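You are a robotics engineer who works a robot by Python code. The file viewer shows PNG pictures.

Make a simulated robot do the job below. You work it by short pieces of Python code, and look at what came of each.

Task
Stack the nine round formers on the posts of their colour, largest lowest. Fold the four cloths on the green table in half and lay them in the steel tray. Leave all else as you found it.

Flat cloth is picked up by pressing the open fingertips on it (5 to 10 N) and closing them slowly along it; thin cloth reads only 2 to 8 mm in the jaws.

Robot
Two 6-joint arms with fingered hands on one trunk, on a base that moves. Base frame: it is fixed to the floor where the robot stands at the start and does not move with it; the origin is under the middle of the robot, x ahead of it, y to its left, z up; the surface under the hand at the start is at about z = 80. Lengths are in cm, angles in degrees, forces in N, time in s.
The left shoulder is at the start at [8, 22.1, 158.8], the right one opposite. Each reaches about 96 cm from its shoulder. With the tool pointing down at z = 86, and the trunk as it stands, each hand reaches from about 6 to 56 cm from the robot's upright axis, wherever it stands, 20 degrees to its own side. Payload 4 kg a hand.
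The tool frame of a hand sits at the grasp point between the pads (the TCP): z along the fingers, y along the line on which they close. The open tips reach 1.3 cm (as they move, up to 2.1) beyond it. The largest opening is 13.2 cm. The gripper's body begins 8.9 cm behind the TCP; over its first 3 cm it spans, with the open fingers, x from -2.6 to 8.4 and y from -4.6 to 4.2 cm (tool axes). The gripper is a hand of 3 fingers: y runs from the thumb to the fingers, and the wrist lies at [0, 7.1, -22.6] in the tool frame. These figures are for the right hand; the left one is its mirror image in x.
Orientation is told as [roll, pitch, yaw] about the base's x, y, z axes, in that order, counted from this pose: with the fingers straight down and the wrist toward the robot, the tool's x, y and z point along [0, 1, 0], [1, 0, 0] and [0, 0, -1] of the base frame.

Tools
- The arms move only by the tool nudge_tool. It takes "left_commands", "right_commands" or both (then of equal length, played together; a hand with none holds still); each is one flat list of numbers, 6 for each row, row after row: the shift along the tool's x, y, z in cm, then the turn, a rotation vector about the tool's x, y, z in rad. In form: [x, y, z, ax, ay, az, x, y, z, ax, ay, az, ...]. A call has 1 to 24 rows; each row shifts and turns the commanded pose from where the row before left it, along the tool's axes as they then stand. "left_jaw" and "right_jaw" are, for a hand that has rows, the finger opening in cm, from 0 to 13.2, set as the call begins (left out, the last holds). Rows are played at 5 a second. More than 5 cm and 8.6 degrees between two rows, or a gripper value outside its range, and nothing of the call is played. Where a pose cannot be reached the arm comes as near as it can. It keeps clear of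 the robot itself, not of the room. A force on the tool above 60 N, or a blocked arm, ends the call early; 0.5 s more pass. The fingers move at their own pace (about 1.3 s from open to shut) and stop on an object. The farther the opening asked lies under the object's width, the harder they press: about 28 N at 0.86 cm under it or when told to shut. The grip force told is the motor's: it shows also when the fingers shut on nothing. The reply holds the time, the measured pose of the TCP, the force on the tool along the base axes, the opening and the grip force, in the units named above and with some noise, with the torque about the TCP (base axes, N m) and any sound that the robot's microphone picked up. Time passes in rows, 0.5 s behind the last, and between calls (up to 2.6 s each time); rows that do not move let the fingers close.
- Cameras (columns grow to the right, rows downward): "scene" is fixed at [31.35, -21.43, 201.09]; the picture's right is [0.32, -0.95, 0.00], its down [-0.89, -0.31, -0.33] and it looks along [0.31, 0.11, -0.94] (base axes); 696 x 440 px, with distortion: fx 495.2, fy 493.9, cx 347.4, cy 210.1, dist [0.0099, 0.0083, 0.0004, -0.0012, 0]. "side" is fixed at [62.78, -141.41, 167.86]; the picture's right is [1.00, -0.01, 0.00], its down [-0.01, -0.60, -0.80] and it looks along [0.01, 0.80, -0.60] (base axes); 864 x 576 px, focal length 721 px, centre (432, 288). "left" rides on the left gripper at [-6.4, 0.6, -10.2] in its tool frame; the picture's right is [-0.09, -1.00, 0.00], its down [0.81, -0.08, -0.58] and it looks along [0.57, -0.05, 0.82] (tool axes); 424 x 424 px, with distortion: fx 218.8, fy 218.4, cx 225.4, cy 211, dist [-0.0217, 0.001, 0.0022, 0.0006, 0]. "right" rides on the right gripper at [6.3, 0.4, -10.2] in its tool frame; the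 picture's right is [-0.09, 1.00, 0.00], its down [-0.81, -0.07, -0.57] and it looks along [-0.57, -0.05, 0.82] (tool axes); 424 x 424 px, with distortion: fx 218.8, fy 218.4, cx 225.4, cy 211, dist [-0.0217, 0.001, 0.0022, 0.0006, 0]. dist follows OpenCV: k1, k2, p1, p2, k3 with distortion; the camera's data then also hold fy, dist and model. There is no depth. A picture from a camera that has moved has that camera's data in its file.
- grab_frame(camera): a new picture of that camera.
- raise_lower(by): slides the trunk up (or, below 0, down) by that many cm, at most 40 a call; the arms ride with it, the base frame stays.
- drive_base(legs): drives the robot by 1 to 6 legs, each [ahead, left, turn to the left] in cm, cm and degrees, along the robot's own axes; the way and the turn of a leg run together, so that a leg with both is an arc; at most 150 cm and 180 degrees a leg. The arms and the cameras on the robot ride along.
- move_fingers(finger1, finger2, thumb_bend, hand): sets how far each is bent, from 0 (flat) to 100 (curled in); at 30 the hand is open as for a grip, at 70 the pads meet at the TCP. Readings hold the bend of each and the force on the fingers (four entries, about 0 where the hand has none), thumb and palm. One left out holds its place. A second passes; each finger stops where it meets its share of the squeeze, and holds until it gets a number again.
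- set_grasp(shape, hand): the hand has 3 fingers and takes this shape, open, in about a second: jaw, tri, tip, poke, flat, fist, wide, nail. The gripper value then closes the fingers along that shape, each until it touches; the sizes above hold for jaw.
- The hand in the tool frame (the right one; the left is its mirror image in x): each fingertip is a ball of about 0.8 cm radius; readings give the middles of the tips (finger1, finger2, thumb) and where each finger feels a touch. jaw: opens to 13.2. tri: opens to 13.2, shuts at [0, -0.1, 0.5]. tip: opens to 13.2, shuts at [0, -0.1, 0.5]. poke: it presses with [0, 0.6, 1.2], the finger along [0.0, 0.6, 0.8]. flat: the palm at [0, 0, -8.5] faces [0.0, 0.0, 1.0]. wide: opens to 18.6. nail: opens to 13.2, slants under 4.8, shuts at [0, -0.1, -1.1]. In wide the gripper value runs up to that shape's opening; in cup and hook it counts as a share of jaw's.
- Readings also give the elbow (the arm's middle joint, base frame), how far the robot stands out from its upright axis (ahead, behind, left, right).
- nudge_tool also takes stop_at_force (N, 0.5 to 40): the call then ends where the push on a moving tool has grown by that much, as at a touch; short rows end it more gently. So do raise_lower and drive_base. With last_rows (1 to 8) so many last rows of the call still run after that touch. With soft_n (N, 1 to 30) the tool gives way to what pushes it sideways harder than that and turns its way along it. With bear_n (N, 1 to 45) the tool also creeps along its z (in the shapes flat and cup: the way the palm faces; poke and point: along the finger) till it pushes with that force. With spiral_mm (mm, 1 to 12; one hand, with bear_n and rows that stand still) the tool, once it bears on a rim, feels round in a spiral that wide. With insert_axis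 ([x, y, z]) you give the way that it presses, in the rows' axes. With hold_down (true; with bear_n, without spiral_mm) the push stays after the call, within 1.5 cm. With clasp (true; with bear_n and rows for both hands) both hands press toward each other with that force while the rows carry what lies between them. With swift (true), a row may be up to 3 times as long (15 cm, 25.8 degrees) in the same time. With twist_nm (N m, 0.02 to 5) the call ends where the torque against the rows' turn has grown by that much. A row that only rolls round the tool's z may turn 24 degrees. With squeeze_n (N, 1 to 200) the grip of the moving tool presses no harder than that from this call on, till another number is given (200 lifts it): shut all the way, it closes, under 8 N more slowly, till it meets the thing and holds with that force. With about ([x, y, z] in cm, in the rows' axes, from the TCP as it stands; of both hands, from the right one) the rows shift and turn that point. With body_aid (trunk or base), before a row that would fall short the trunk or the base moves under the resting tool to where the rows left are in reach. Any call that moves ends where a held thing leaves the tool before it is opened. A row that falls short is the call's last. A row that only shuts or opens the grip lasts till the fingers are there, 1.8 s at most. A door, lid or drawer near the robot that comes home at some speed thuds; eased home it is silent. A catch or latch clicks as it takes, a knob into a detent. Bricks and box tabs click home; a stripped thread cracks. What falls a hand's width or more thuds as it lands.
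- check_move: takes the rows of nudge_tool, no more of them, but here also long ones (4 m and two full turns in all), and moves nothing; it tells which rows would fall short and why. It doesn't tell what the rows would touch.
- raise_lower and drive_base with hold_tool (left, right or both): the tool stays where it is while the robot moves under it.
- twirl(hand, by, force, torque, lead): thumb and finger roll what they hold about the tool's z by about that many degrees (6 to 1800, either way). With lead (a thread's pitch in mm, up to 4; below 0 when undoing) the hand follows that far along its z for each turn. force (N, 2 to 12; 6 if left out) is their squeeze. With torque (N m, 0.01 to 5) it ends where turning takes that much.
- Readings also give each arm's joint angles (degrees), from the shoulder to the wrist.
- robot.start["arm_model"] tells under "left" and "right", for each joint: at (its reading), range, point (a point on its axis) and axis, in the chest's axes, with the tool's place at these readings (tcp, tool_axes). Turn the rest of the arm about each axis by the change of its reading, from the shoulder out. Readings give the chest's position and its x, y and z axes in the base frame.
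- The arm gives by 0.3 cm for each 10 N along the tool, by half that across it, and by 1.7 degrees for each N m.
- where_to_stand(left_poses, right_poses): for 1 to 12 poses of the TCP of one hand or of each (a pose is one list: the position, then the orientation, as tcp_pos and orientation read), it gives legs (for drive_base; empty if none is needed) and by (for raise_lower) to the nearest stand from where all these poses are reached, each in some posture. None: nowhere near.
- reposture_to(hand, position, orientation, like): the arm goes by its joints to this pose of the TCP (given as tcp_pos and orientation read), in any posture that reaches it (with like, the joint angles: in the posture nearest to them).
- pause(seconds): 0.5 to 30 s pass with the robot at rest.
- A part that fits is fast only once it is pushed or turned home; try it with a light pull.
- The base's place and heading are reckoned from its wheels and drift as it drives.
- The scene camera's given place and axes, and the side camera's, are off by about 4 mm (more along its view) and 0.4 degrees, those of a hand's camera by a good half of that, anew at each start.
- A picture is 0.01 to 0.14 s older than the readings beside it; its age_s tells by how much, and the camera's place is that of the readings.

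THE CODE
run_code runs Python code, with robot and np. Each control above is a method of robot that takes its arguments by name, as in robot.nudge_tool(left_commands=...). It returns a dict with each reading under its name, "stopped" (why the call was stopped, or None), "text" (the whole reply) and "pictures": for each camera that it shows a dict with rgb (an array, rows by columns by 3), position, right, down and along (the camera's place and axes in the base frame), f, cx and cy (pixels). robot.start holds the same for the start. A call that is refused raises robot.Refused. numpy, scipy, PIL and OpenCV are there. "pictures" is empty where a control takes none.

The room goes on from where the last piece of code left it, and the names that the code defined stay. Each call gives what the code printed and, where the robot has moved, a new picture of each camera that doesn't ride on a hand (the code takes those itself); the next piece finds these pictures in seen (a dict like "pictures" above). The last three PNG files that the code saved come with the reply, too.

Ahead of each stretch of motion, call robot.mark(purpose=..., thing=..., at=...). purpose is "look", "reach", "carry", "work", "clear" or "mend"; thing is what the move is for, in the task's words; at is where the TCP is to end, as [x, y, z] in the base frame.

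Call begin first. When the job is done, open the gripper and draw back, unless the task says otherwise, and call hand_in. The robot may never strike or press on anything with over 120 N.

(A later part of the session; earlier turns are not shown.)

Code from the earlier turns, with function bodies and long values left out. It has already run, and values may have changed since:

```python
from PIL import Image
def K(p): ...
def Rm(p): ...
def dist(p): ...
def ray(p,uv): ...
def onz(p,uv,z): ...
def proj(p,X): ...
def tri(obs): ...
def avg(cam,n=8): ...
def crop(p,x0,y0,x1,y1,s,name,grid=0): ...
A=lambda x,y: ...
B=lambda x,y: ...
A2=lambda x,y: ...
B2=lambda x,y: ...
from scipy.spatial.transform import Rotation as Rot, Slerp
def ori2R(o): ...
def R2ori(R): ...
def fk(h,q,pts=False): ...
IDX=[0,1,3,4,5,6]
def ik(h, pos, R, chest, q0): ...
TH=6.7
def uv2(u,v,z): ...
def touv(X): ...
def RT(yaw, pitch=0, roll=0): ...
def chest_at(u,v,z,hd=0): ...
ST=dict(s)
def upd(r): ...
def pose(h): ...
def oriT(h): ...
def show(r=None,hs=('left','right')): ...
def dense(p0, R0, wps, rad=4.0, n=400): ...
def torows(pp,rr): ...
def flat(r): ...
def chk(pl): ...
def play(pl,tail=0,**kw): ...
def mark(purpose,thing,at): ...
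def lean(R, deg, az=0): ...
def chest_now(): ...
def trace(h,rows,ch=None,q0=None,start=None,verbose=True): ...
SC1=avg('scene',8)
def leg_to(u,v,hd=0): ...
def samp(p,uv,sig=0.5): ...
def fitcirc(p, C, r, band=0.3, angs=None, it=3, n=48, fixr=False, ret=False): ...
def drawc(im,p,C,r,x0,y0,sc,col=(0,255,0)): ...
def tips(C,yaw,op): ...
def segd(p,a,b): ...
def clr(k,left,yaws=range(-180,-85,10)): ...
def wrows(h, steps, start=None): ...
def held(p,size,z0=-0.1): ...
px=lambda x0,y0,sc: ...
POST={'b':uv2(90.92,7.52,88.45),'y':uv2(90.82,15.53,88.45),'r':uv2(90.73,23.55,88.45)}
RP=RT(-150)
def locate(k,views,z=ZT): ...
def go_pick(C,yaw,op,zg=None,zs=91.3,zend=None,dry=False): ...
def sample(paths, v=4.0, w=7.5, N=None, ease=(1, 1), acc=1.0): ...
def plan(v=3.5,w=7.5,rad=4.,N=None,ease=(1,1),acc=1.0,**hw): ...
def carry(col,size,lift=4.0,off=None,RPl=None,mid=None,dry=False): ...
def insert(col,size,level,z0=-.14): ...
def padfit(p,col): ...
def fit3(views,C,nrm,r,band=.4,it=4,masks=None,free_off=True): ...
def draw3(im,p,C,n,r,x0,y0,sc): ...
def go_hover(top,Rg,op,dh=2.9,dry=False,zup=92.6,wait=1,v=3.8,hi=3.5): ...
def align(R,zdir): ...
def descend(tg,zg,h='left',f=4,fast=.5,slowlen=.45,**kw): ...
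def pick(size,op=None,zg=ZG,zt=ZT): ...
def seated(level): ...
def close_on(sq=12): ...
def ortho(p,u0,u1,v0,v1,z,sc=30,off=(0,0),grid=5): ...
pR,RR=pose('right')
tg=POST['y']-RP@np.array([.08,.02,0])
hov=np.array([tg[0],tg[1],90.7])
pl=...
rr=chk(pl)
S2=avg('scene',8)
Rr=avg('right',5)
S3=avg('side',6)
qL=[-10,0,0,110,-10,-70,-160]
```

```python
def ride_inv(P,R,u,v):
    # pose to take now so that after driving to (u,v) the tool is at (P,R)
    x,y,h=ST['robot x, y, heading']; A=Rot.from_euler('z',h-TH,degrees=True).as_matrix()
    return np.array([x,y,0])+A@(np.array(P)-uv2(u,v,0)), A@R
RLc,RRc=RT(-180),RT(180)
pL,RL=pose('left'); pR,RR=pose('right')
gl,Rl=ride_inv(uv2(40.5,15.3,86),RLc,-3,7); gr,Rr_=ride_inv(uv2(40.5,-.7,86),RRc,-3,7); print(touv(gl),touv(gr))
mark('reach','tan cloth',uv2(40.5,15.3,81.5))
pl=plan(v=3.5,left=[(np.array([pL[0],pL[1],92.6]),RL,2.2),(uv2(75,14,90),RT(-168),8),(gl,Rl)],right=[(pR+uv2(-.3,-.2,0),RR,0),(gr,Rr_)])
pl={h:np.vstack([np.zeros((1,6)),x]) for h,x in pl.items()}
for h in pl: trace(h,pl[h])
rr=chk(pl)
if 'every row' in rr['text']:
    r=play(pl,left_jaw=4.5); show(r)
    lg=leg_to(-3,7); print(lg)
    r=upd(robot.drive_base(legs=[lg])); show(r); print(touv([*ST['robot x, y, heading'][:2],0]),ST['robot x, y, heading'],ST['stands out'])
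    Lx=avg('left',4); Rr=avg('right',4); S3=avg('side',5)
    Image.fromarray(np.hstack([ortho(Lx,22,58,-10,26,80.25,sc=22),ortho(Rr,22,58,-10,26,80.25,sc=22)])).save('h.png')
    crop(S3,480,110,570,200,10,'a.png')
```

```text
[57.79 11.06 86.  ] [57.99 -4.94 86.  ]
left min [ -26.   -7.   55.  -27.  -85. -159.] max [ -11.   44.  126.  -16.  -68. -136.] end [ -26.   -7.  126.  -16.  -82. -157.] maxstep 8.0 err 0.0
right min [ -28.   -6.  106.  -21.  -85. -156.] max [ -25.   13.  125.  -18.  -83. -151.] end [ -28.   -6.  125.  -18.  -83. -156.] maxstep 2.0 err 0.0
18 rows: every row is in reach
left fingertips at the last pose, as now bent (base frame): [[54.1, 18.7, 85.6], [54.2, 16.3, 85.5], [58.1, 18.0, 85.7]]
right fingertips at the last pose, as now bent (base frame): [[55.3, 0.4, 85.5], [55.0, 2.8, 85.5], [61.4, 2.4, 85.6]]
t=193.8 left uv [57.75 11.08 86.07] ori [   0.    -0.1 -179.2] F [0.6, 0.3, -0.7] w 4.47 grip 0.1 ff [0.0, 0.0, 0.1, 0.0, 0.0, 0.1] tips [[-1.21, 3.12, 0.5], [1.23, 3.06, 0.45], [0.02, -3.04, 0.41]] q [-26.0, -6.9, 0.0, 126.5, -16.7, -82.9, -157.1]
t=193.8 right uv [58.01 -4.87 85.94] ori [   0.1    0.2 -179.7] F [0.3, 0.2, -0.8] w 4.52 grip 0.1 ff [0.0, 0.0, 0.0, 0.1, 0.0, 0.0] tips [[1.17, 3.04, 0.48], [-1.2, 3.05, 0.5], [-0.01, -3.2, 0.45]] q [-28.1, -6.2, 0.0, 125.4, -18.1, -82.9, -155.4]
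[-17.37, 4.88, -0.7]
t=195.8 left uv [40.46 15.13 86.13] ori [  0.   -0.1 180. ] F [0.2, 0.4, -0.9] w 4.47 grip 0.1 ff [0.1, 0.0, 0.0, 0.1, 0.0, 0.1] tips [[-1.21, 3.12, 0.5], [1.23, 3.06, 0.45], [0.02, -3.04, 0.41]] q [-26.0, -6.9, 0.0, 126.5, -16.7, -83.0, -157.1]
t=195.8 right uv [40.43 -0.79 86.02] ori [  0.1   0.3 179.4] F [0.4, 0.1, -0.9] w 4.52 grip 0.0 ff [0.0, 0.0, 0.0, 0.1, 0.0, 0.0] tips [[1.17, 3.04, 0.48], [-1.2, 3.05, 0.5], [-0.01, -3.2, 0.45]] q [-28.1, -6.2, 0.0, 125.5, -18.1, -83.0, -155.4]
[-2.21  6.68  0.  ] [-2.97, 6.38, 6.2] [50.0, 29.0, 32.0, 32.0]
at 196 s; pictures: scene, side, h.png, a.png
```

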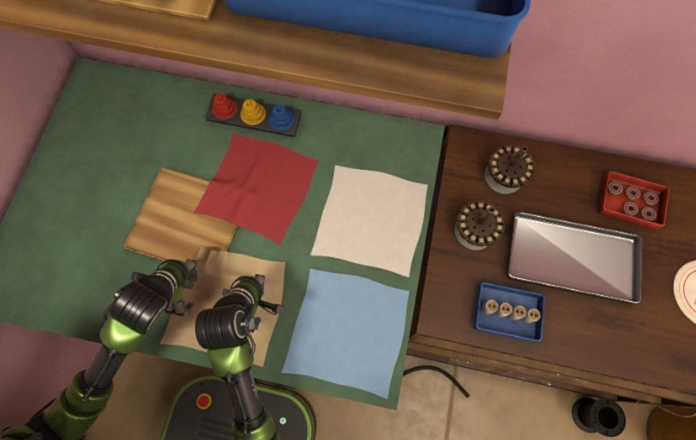

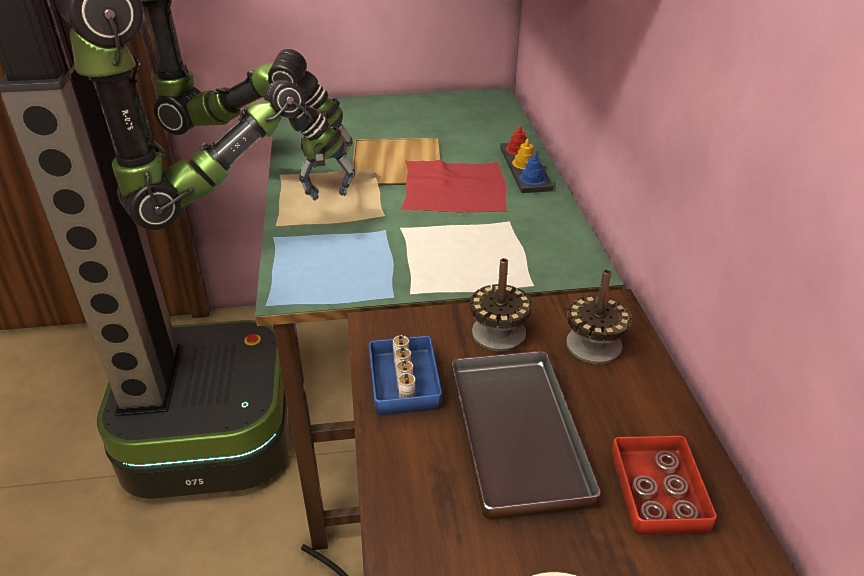

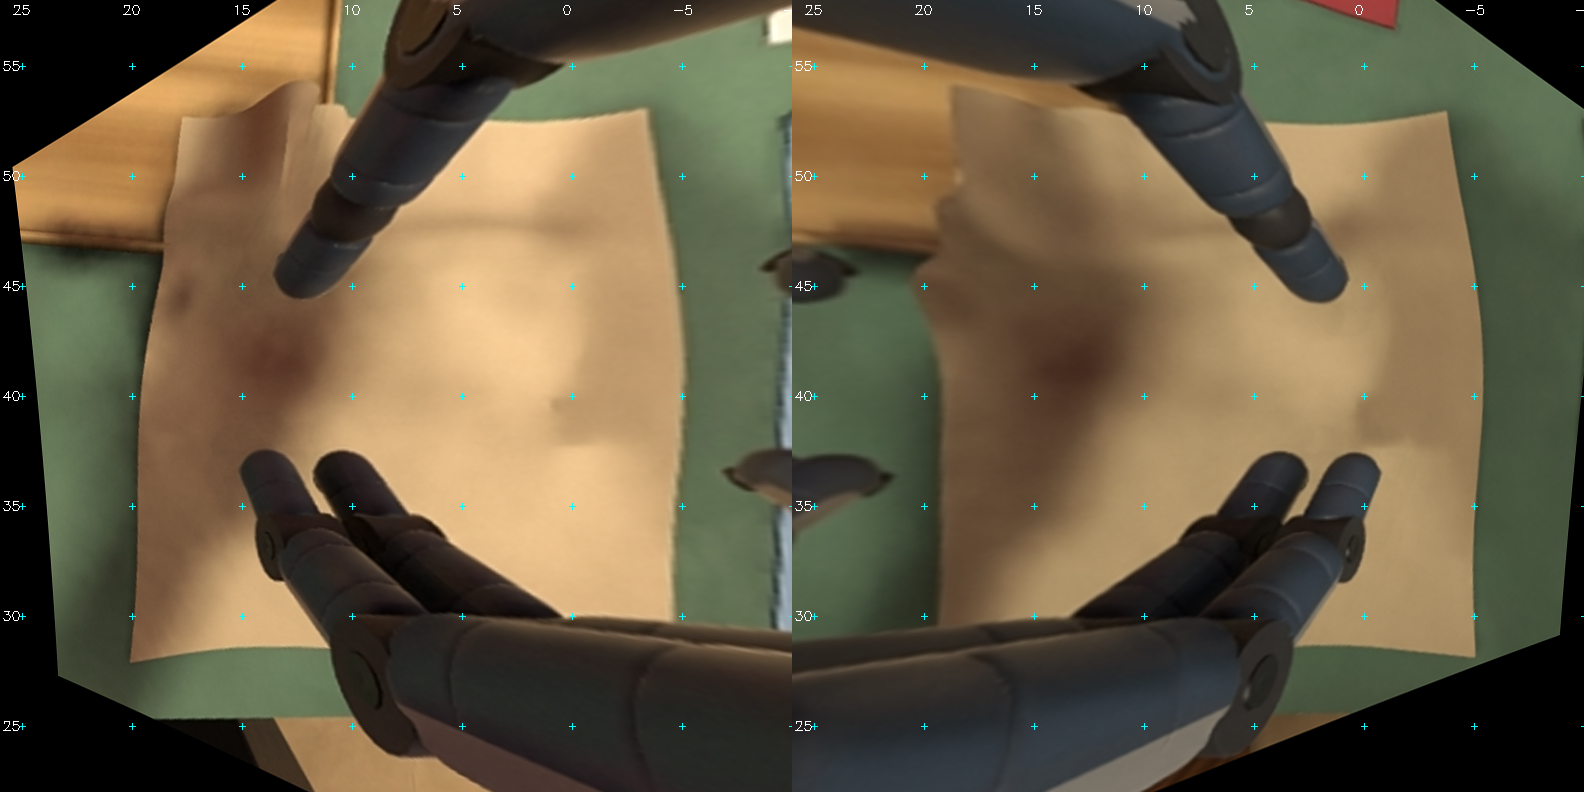

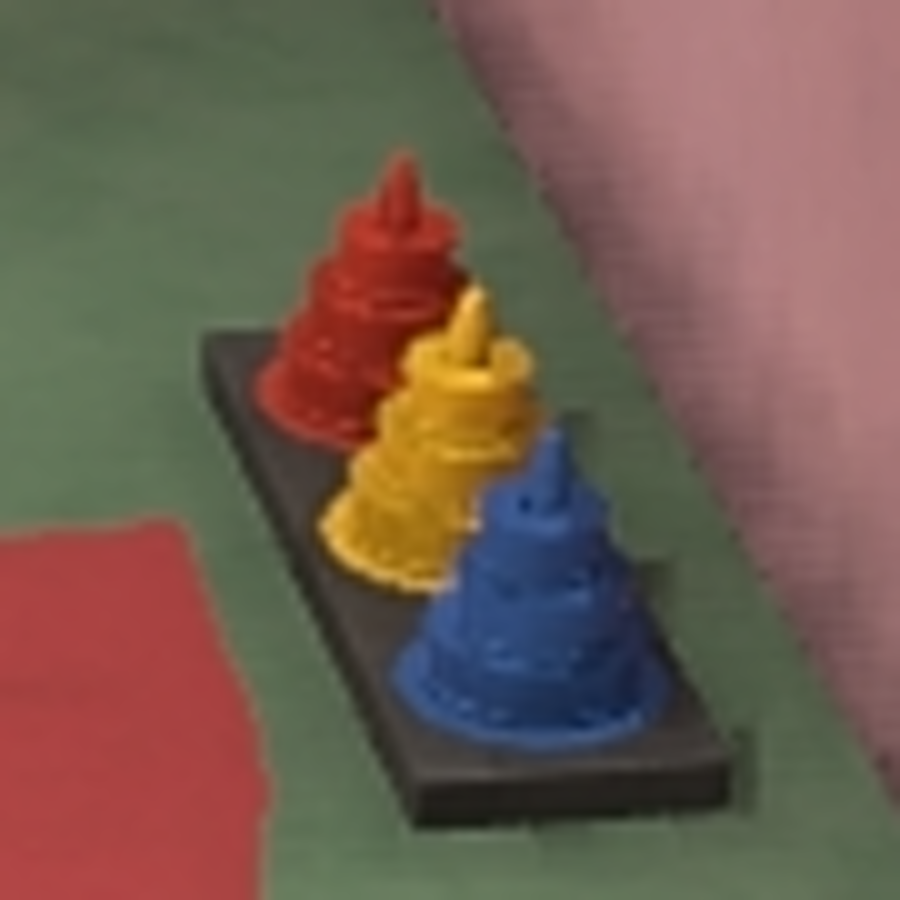

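```python
def press(gl,gr,Rl=None,Rr=None,z=81.75):
    Rl=RLc if Rl is None else Rl; Rr=RRc if Rr is None else Rr
    pl=plan(v=1.2,w=3,acc=.5,rad=1,left=[(uv2(*gl,z+1.3),Rl),(uv2(*gl,z),Rl)],right=[(uv2(*gr,z+1.3),Rr),(uv2(*gr,z),Rr)])
    r=play(pl); show(r)
def both0(n): return {'left':np.zeros((n,6)),'right':np.zeros((n,6))}
def hands(name='h.png'):
    a=avg('left',3); b=avg('right',3)
    Image.fromarray(np.hstack([crop(a,0,0,424,424,2,None),crop(b,0,0,424,424,2,None)])).save(name); return a,b
press((40.6,15.2),(40.5,-.8))
r=play(both0(5),bear_n=7); show(r)
r=play(both0(8),bear_n=7,left_jaw=0,right_jaw=0,squeeze_n=7); show(r); print(ST.get('left_touch'),ST.get('right_touch'))
Lx,Rr=hands()
```

```text
t=197.4 left uv [40.63 15.18 81.71] ori [  0.   -0.2 180. ] F [0.2, -0.1, 0.2] w 4.47 grip 0.0 ff [0.0, 0.0, 0.0, 0.0, 0.0, 0.0] tips [[-1.21, 3.12, 0.5], [1.23, 3.06, 0.45], [0.02, -3.04, 0.41]] q [-25.8, -9.2, 0.0, 121.0, -17.0, -75.5, -155.0]
t=197.4 right uv [40.57 -0.89 81.72] ori [  0.1   0.2 179.9] F [-0.3, 0.2, -0.2] w 4.52 grip 0.1 ff [0.0, 0.0, 0.1, 0.1, 0.1, 0.0] tips [[1.17, 3.04, 0.48], [-1.2, 3.05, 0.5], [-0.01, -3.2, 0.45]] q [-27.9, -8.5, 0.0, 120.2, -18.1, -75.6, -153.7]
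t=198.8 left uv [40.63 15.17 81.48] ori [  0.   -0.3 179.9] F [-0.1, 1.4, 5.9] w 4.47 grip 0.1 ff [0.0, 0.1, 0.0, 0.1, 0.0, 0.0] tips [[-1.21, 3.0, 0.53], [1.19, 2.98, 0.52], [0.02, -3.04, 0.41]] q [-25.7, -9.1, 0.0, 120.4, -16.8, -75.2, -155.1]
t=198.8 right uv [40.58 -0.81 81.49] ori [  0.    0.2 180. ] F [-0.5, -1.6, 8.1] w 4.55 grip 0.1 ff [0.0, 0.0, 0.0, 0.0, 0.0, 0.0] tips [[1.17, 3.04, 0.48], [-1.2, 3.05, 0.5], [-0.01, -3.2, 0.45]] q [-27.8, -8.4, 0.0, 119.7, -17.9, -75.2, -153.7]
t=201.0 left uv [40.89 15.09 81.57] ori [  0.1   0.3 180. ] F [3.0, 0.8, 6.7] w 0.1 grip 0.0 ff [0.0, 0.0, 0.0, 0.0, 5.0, 0.0] tips [[-1.23, 1.73, 0.49], [1.22, 0.91, 0.55], [0.01, -0.78, 0.48]] q [-25.8, -9.0, 0.0, 120.4, -17.2, -74.7, -154.8]
t=201.0 right uv [40.65 -0.79 81.6 ] ori [ -0.1   0.2 180. ] F [-4.0, -0.3, 8.2] w 0.0 grip 0.1 ff [0.0, 0.1, 0.1, 0.0, 0.1, 0.0] tips [[1.18, 0.89, 0.63], [-1.17, 0.85, 0.62], [-0.01, -1.08, 0.53]] q [-27.7, -8.3, 0.0, 119.9, -17.8, -75.3, -153.7]
[None, None, [-0.01, -0.79, 1.53]] None
at 202 s; pictures: scene, side, h.png
```

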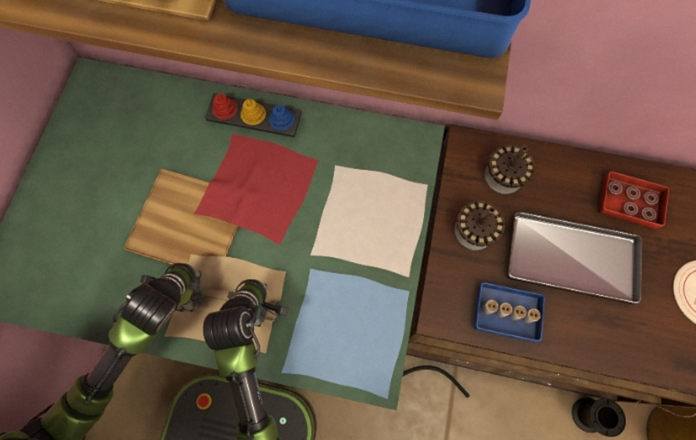

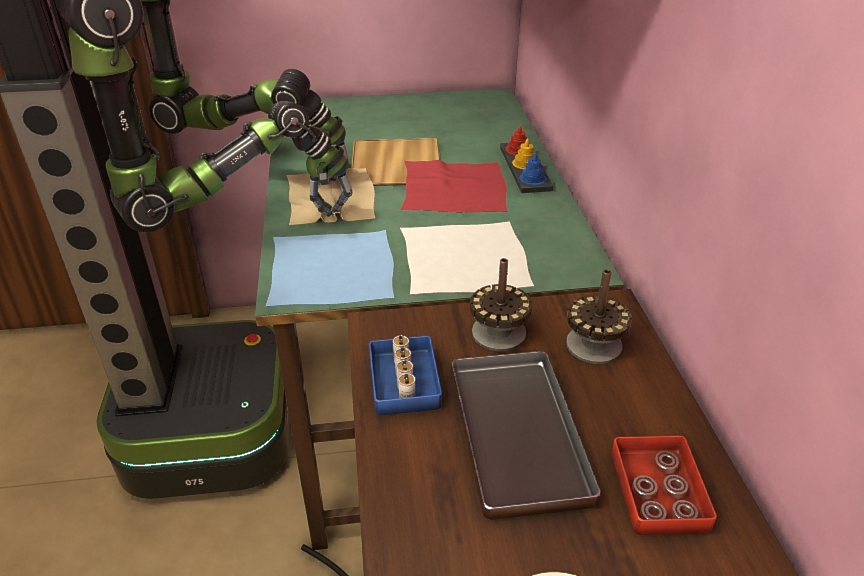

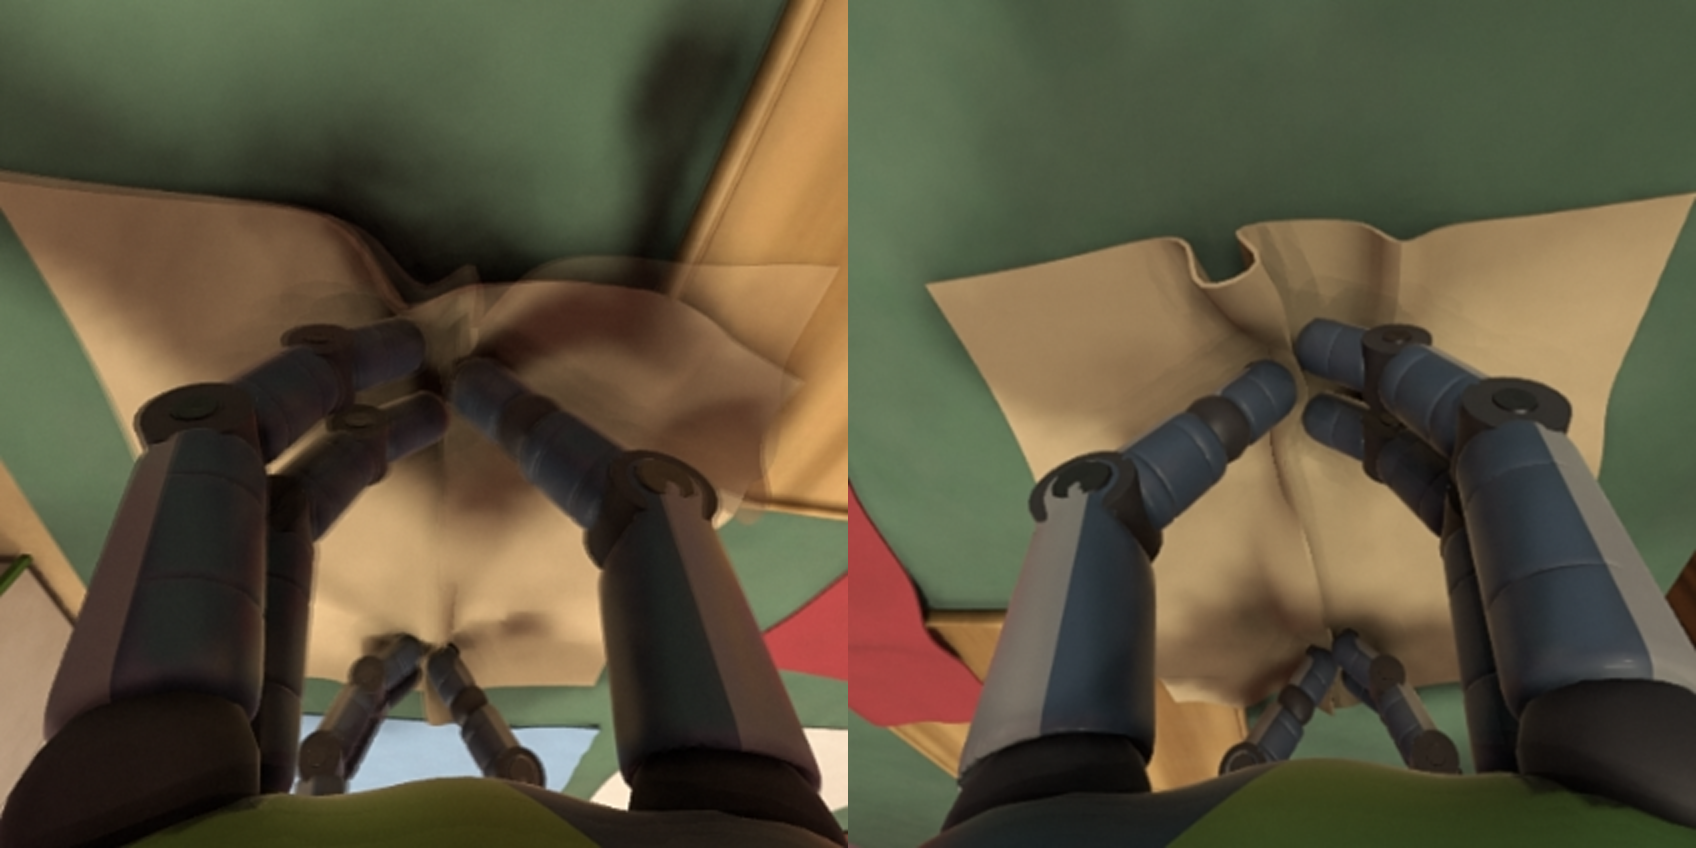

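```python
Lx=avg('left',4); Rr=avg('right',4); S2=avg('scene',5)
Image.fromarray(np.hstack([crop(Lx,150,110,300,260,6,None),crop(Rr,150,110,300,260,6,None)])).save('h.png')
Image.fromarray(np.hstack([ortho(Lx,22,58,-10,26,80.25,sc=22),ortho(Rr,22,58,-10,26,80.25,sc=22)])).save('a.png')
print(r['text'])
```

```text
time_s: 201.0
left_tcp_pos: [38.85, 19.76, 81.57]
left_orientation: [0.1, 0.3, -173.3]
left_force: [3.0, 0.8, 6.7]
left_mean force: [-0.55, 0.63, 7.33]
left_wrist_torque: [0.0, -0.18, -0.02]
left_width: 0.1
left_finger_force: 0.0
left_shape: jaw
left_bend: [64.0, 69.0, 70.0]
left_finger forces: [0.0, 0.0, 0.0, 0.0, 5.0, 0.0]
left_fingertips: [[-1.23, 1.73, 0.49], [1.22, 0.91, 0.55], [0.01, -0.78, 0.48]]
left_touch: [-, -, [-0.01, -0.79, 1.53]]
left_joint angles: [-25.8, -9.0, 0.0, 120.4, -17.2, -74.7, -154.8]
left_elbow: [0.3, 30.0, 95.2]
right_tcp_pos: [40.46, 3.96, 81.6]
right_orientation: [-0.1, 0.2, -173.3]
right_force: [-4.0, -0.3, 8.2]
right_mean force: [-1.58, -0.23, 7.16]
right_wrist_torque: [0.03, -0.07, 0.02]
right_width: 0.0
right_finger_force: 0.1
right_shape: jaw
right_bend: [69.0, 69.0, 70.0]
right_finger forces: [0.0, 0.1, 0.1, 0.0, 0.1, 0.0]
right_fingertips: [[1.18, 0.89, 0.63], [-1.17, 0.85, 0.62], [-0.01, -1.08, 0.53]]
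right_joint angles: [-27.7, -8.3, 0.0, 119.9, -17.8, -75.3, -153.7]
right_elbow: [5.8, -15.5, 95.2]
left joints allow a turn about the tool's z of: [10.0, -70.0]
right joints allow a turn about the tool's z of: [70.0, -10.0]
trunk travel left (down, up): [-58.1, 25.9]
robot x, y, heading: [-2.96, 6.38, 6.2]
stands out: [49.0, 29.0, 32.0, 32.0]
chest position: [-3.12, 6.49, 132.81]
chest axes: [[0.9939, 0.1102, -0.0005], [-0.1102, 0.9939, -0.0001], [0.0005, 0.0002, 1.0]]
at 202 s; pictures: h.png, a.png
```

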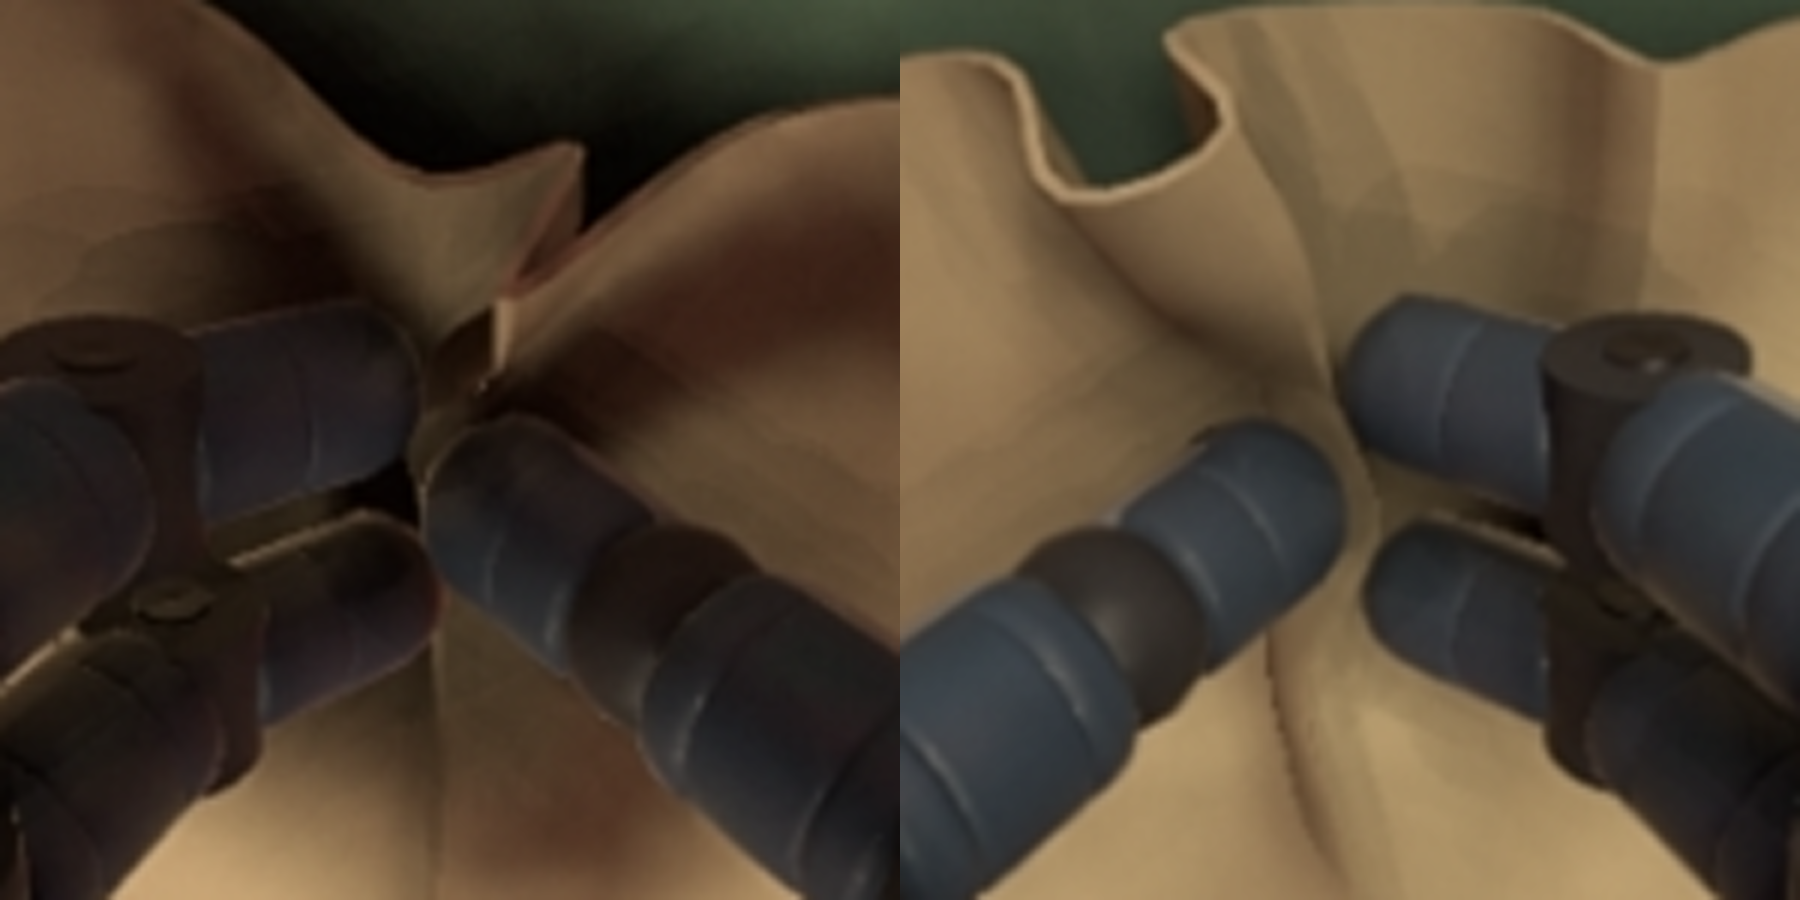

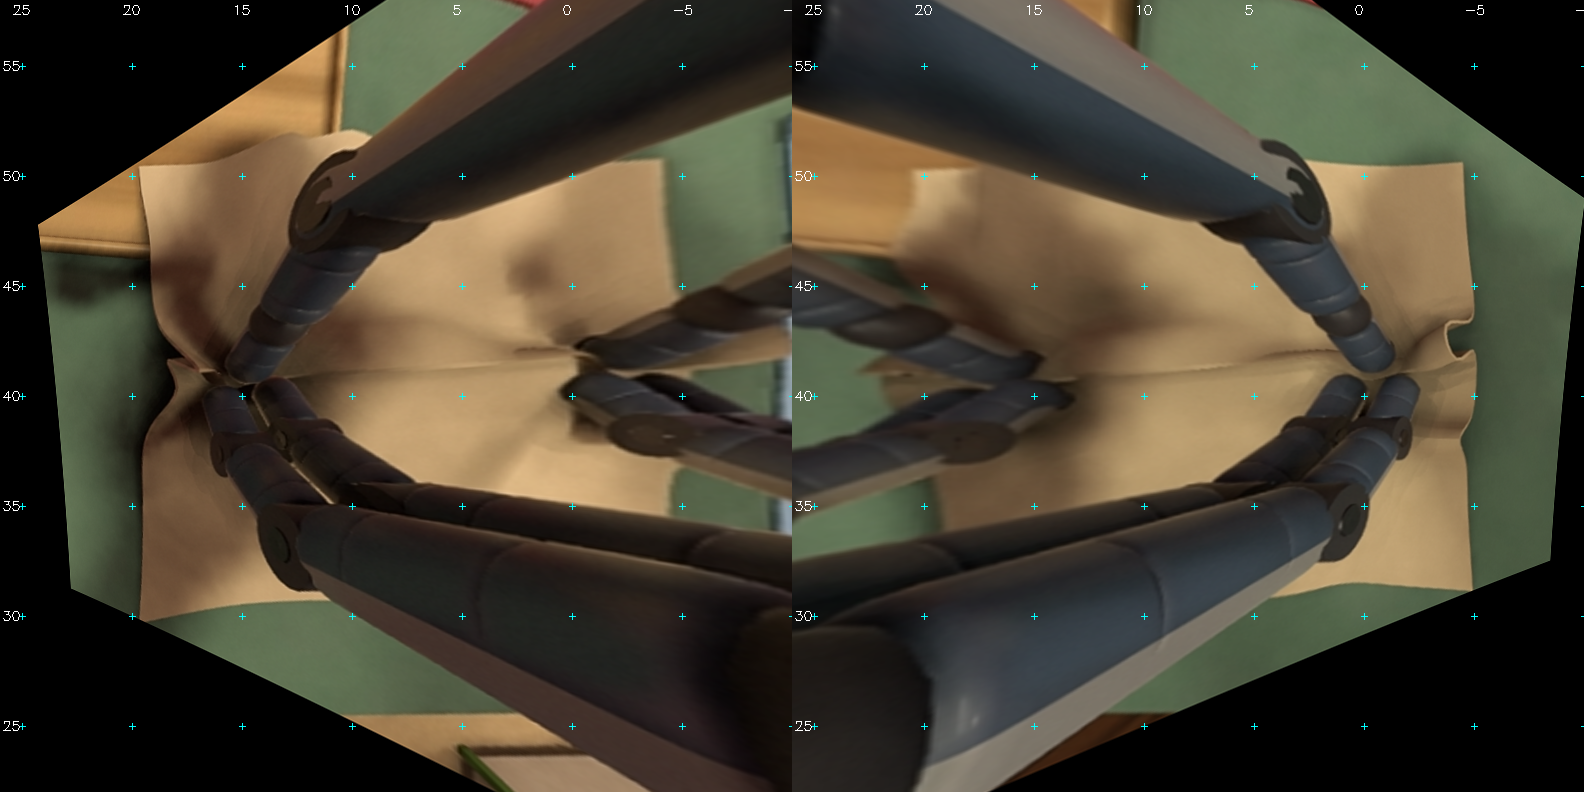

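```python
r=play(both0(3),left_jaw=0,right_jaw=0,squeeze_n=20); show(r); print([l for l in r['text'].split('\n') if 'touch' in l or 'bend' in l])
Lx=avg('left',3); Rr=avg('right',3)
Image.fromarray(np.hstack([crop(Lx,150,110,300,260,6,None),crop(Rr,150,110,300,260,6,None)])).save('h.png')
```

```text
t=202.8 left uv [40.82 15.05 81.59] ori [  0.2   0.2 180. ] F [1.7, -1.3, 6.0] w 0.0 grip 20.0 ff [0.0, 0.0, 0.1, 0.1, 0.1, 0.1] tips [[-1.17, 0.94, 0.26], [1.18, 0.88, 0.62], [-0.04, 0.01, 0.16]] q [-25.8, -9.1, 0.0, 120.5, -17.0, -74.9, -154.8]
t=202.8 right uv [40.7  -0.74 81.48] ori [  -0.1    0.3 -179.9] F [0.9, 1.2, 4.7] w 0.0 grip 20.3 ff [0.0, 0.1, 0.0, 0.0, 0.1, 0.1] tips [[1.22, 0.37, 0.49], [-1.28, 0.53, 0.54], [-0.01, -0.93, 0.3]] q [-27.8, -8.4, 0.0, 119.7, -17.8, -74.9, -153.6]
['left_bend: [70.0, 69.0, 70.0]', 'right_bend: [71.0, 71.0, 69.0]']
at 203 s; pictures: scene, side, h.png
```

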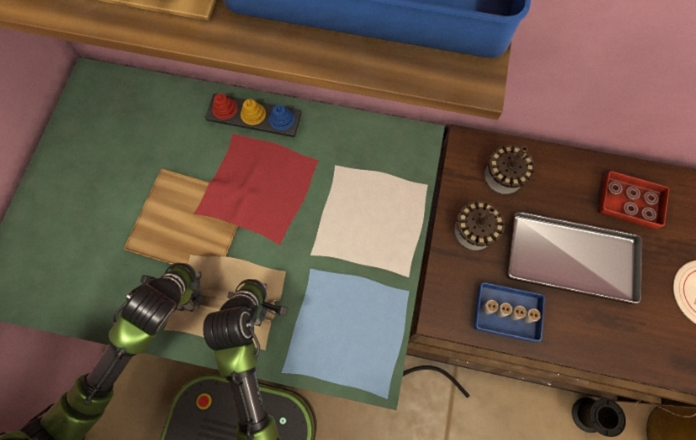

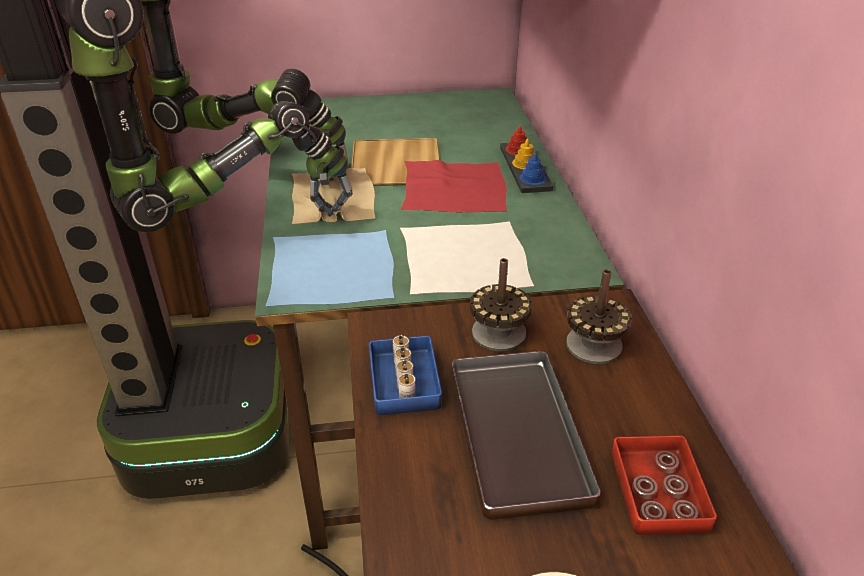

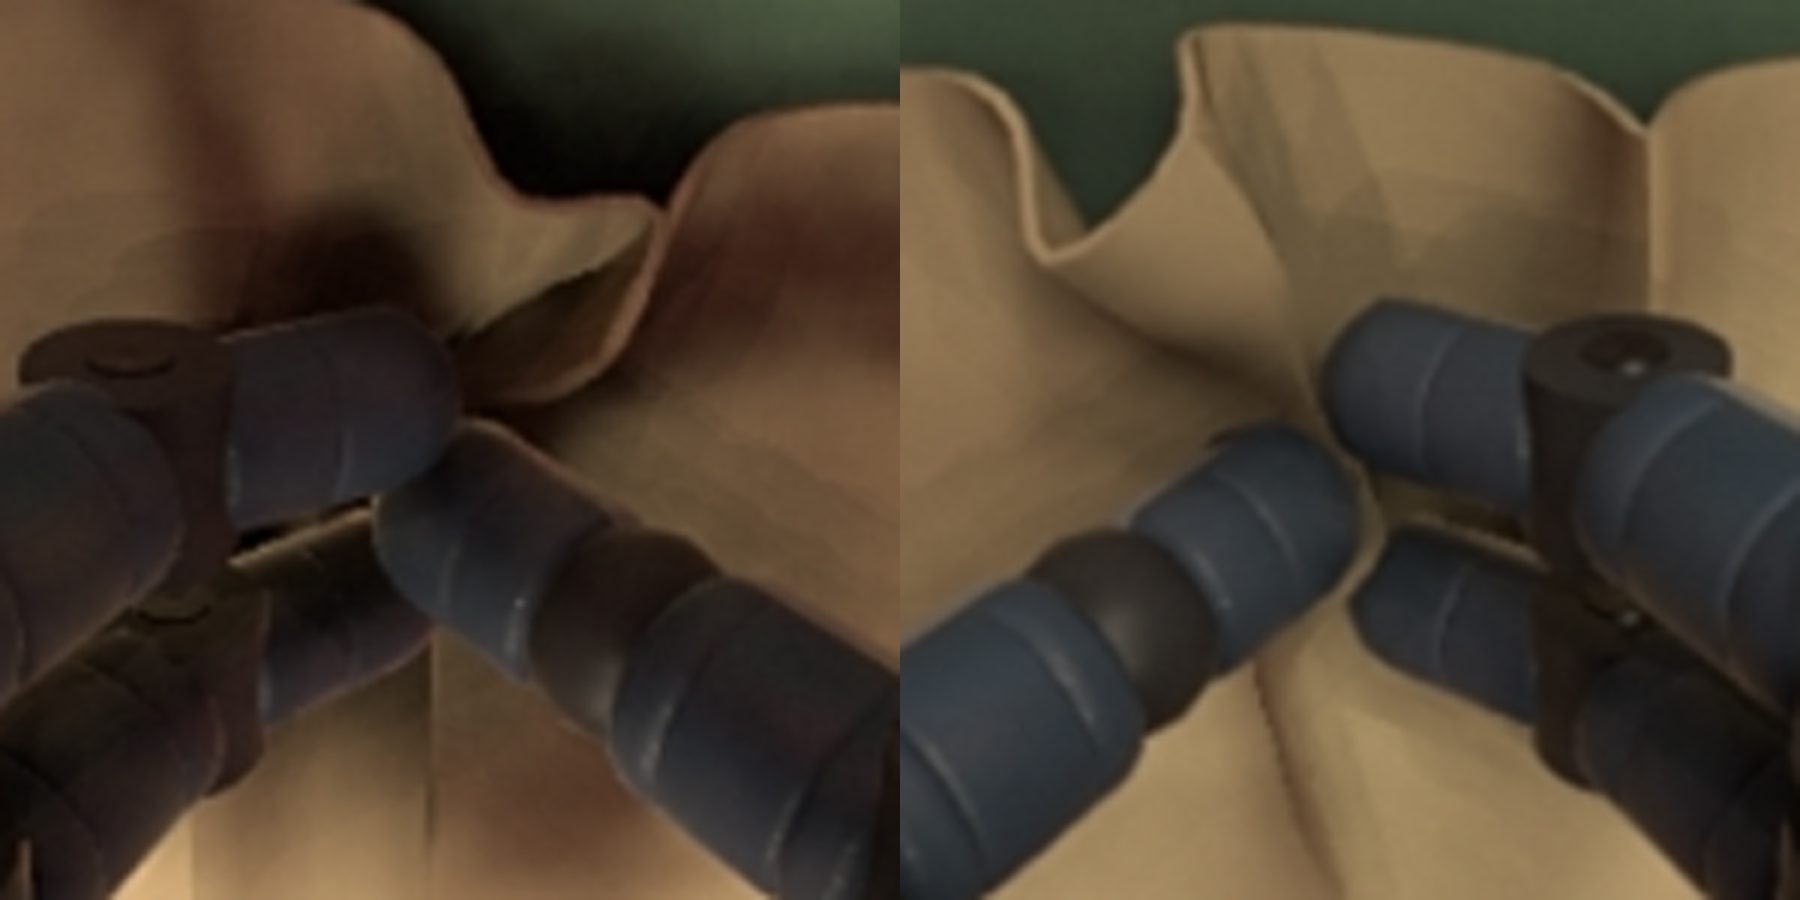

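```python
mark('work','tan cloth',uv2(42,15.1,98))
pL,RL=pose('left'); pR,RR=pose('right')
r=play(plan(v=1.0,acc=.4,left=[(pL+[0,0,5],RL)],right=[(pR+[0,0,5],RR)])); show(r)
Lx,Rr=hands(); S3=avg('side',4); crop(S3,260,140,410,250,8,'a.png')
```

```text
t=204.6 left uv [40.64 15.11 86.2 ] ori [  0.   -0.1 180. ] F [0.4, 0.0, -1.2] w 0.0 grip 19.9 ff [0.0, 0.0, 0.0, 0.0, 0.0, 0.1] tips [[-1.17, 0.8, 0.18], [1.3, 0.37, 0.43], [0.01, 0.26, -0.01]] q [-25.9, -6.7, 0.0, 126.5, -16.6, -83.2, -157.2]
t=204.6 right uv [40.6  -0.88 86.18] ori [  0.   0. 180.] F [-0.3, 0.1, -1.8] w 0.0 grip 20.2 ff [0.0, 0.0, 0.0, 0.1, 0.0, 0.0] tips [[1.29, 0.31, 0.39], [-1.14, 0.39, 0.49], [0.03, -0.8, 0.26]] q [-27.7, -6.0, 0.0, 125.7, -17.4, -83.3, -156.3]
at 205 s; pictures: scene, side, h.png, a.png
```

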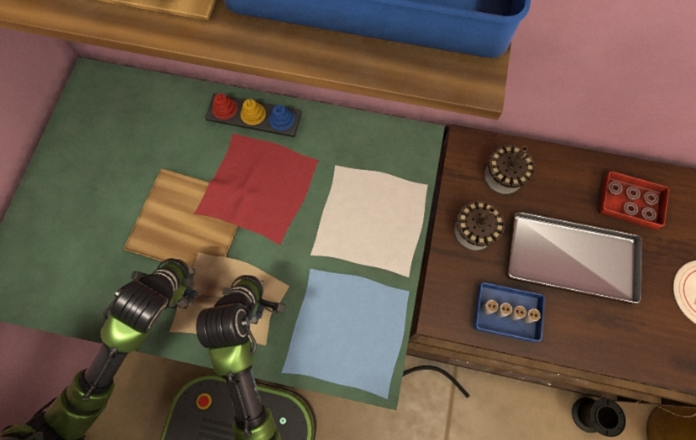

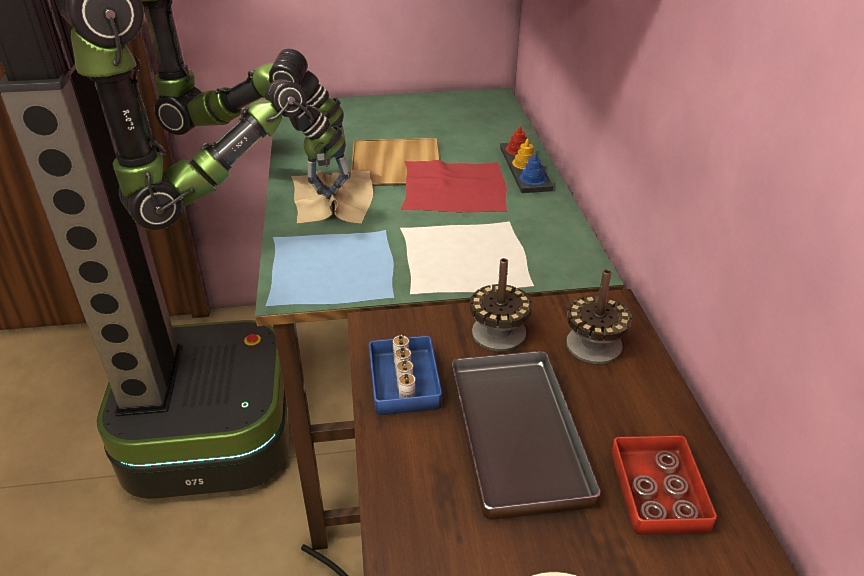

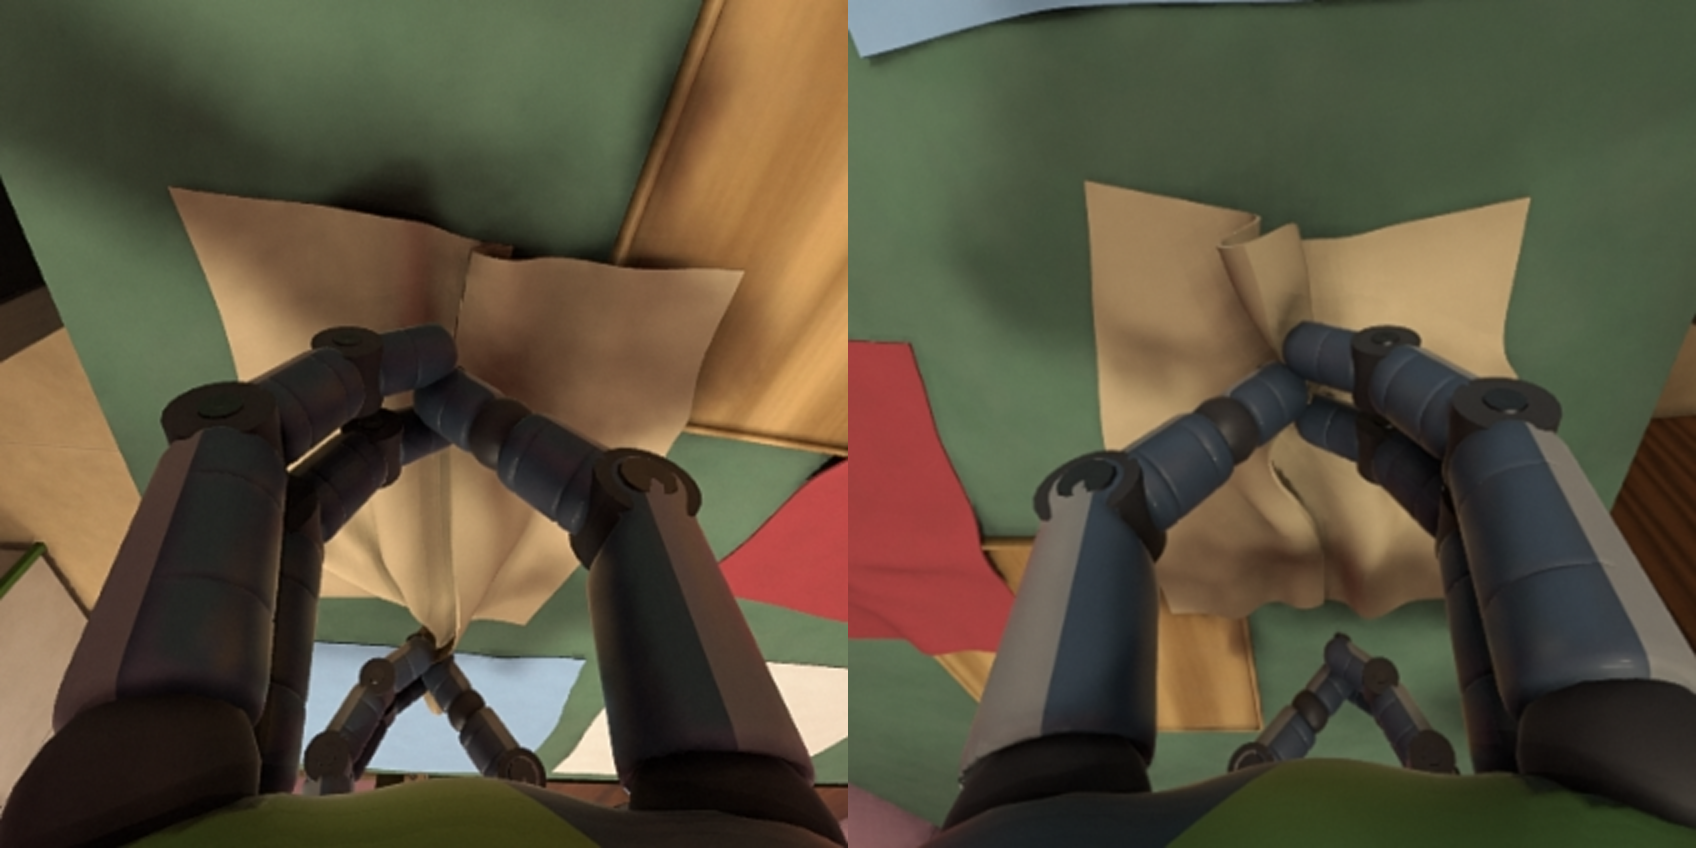

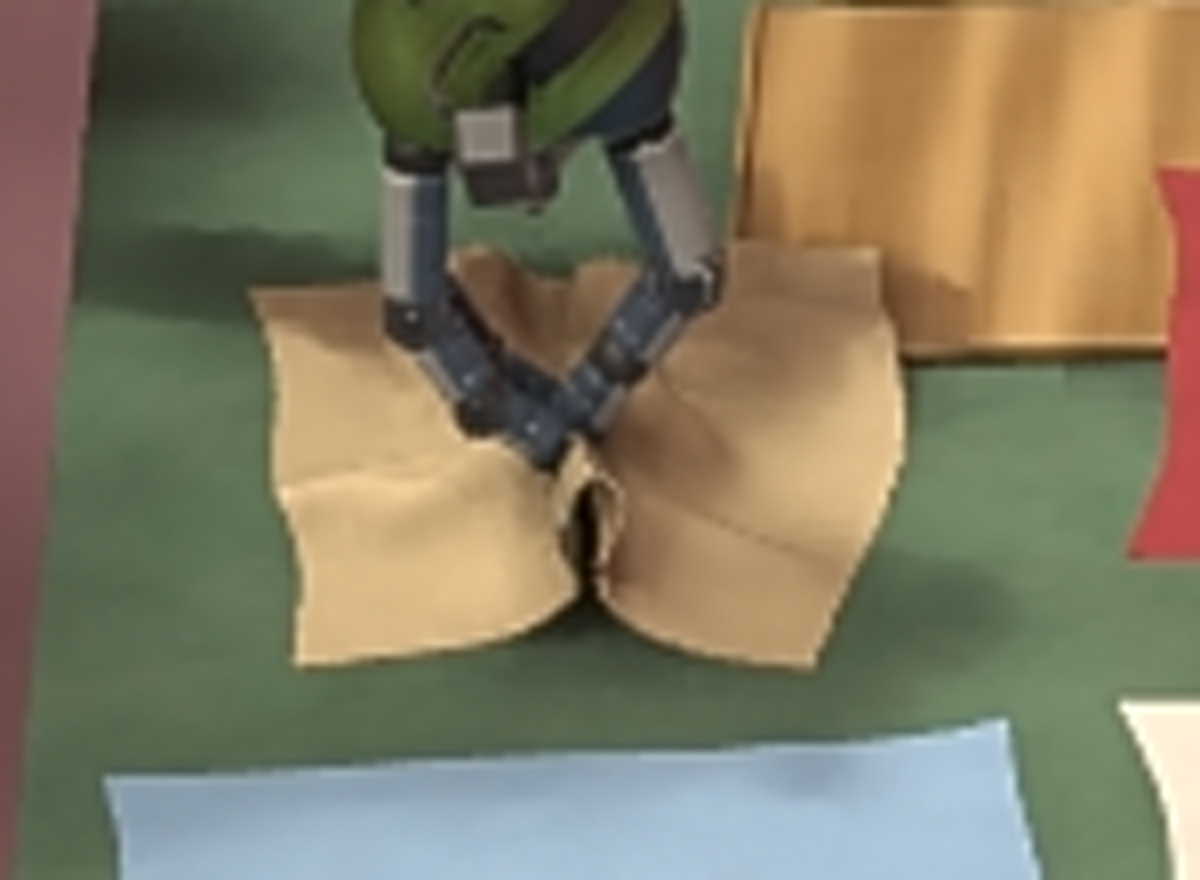

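```python
Image.fromarray(np.hstack([ortho(Lx,26,56,-4,24,80.4,sc=30),ortho(Rr,26,56,-4,24,80.4,sc=30)])).save('a.png')
im=crop(Lx,170,100,300,200,10,None); Image.fromarray((255*(im/255.)**.7).astype(np.uint8)).save('h.png')
crop(Rr,140,200,310,330,8,'b.png')
```

```text
at 205 s; pictures: a.png, h.png, b.png
```

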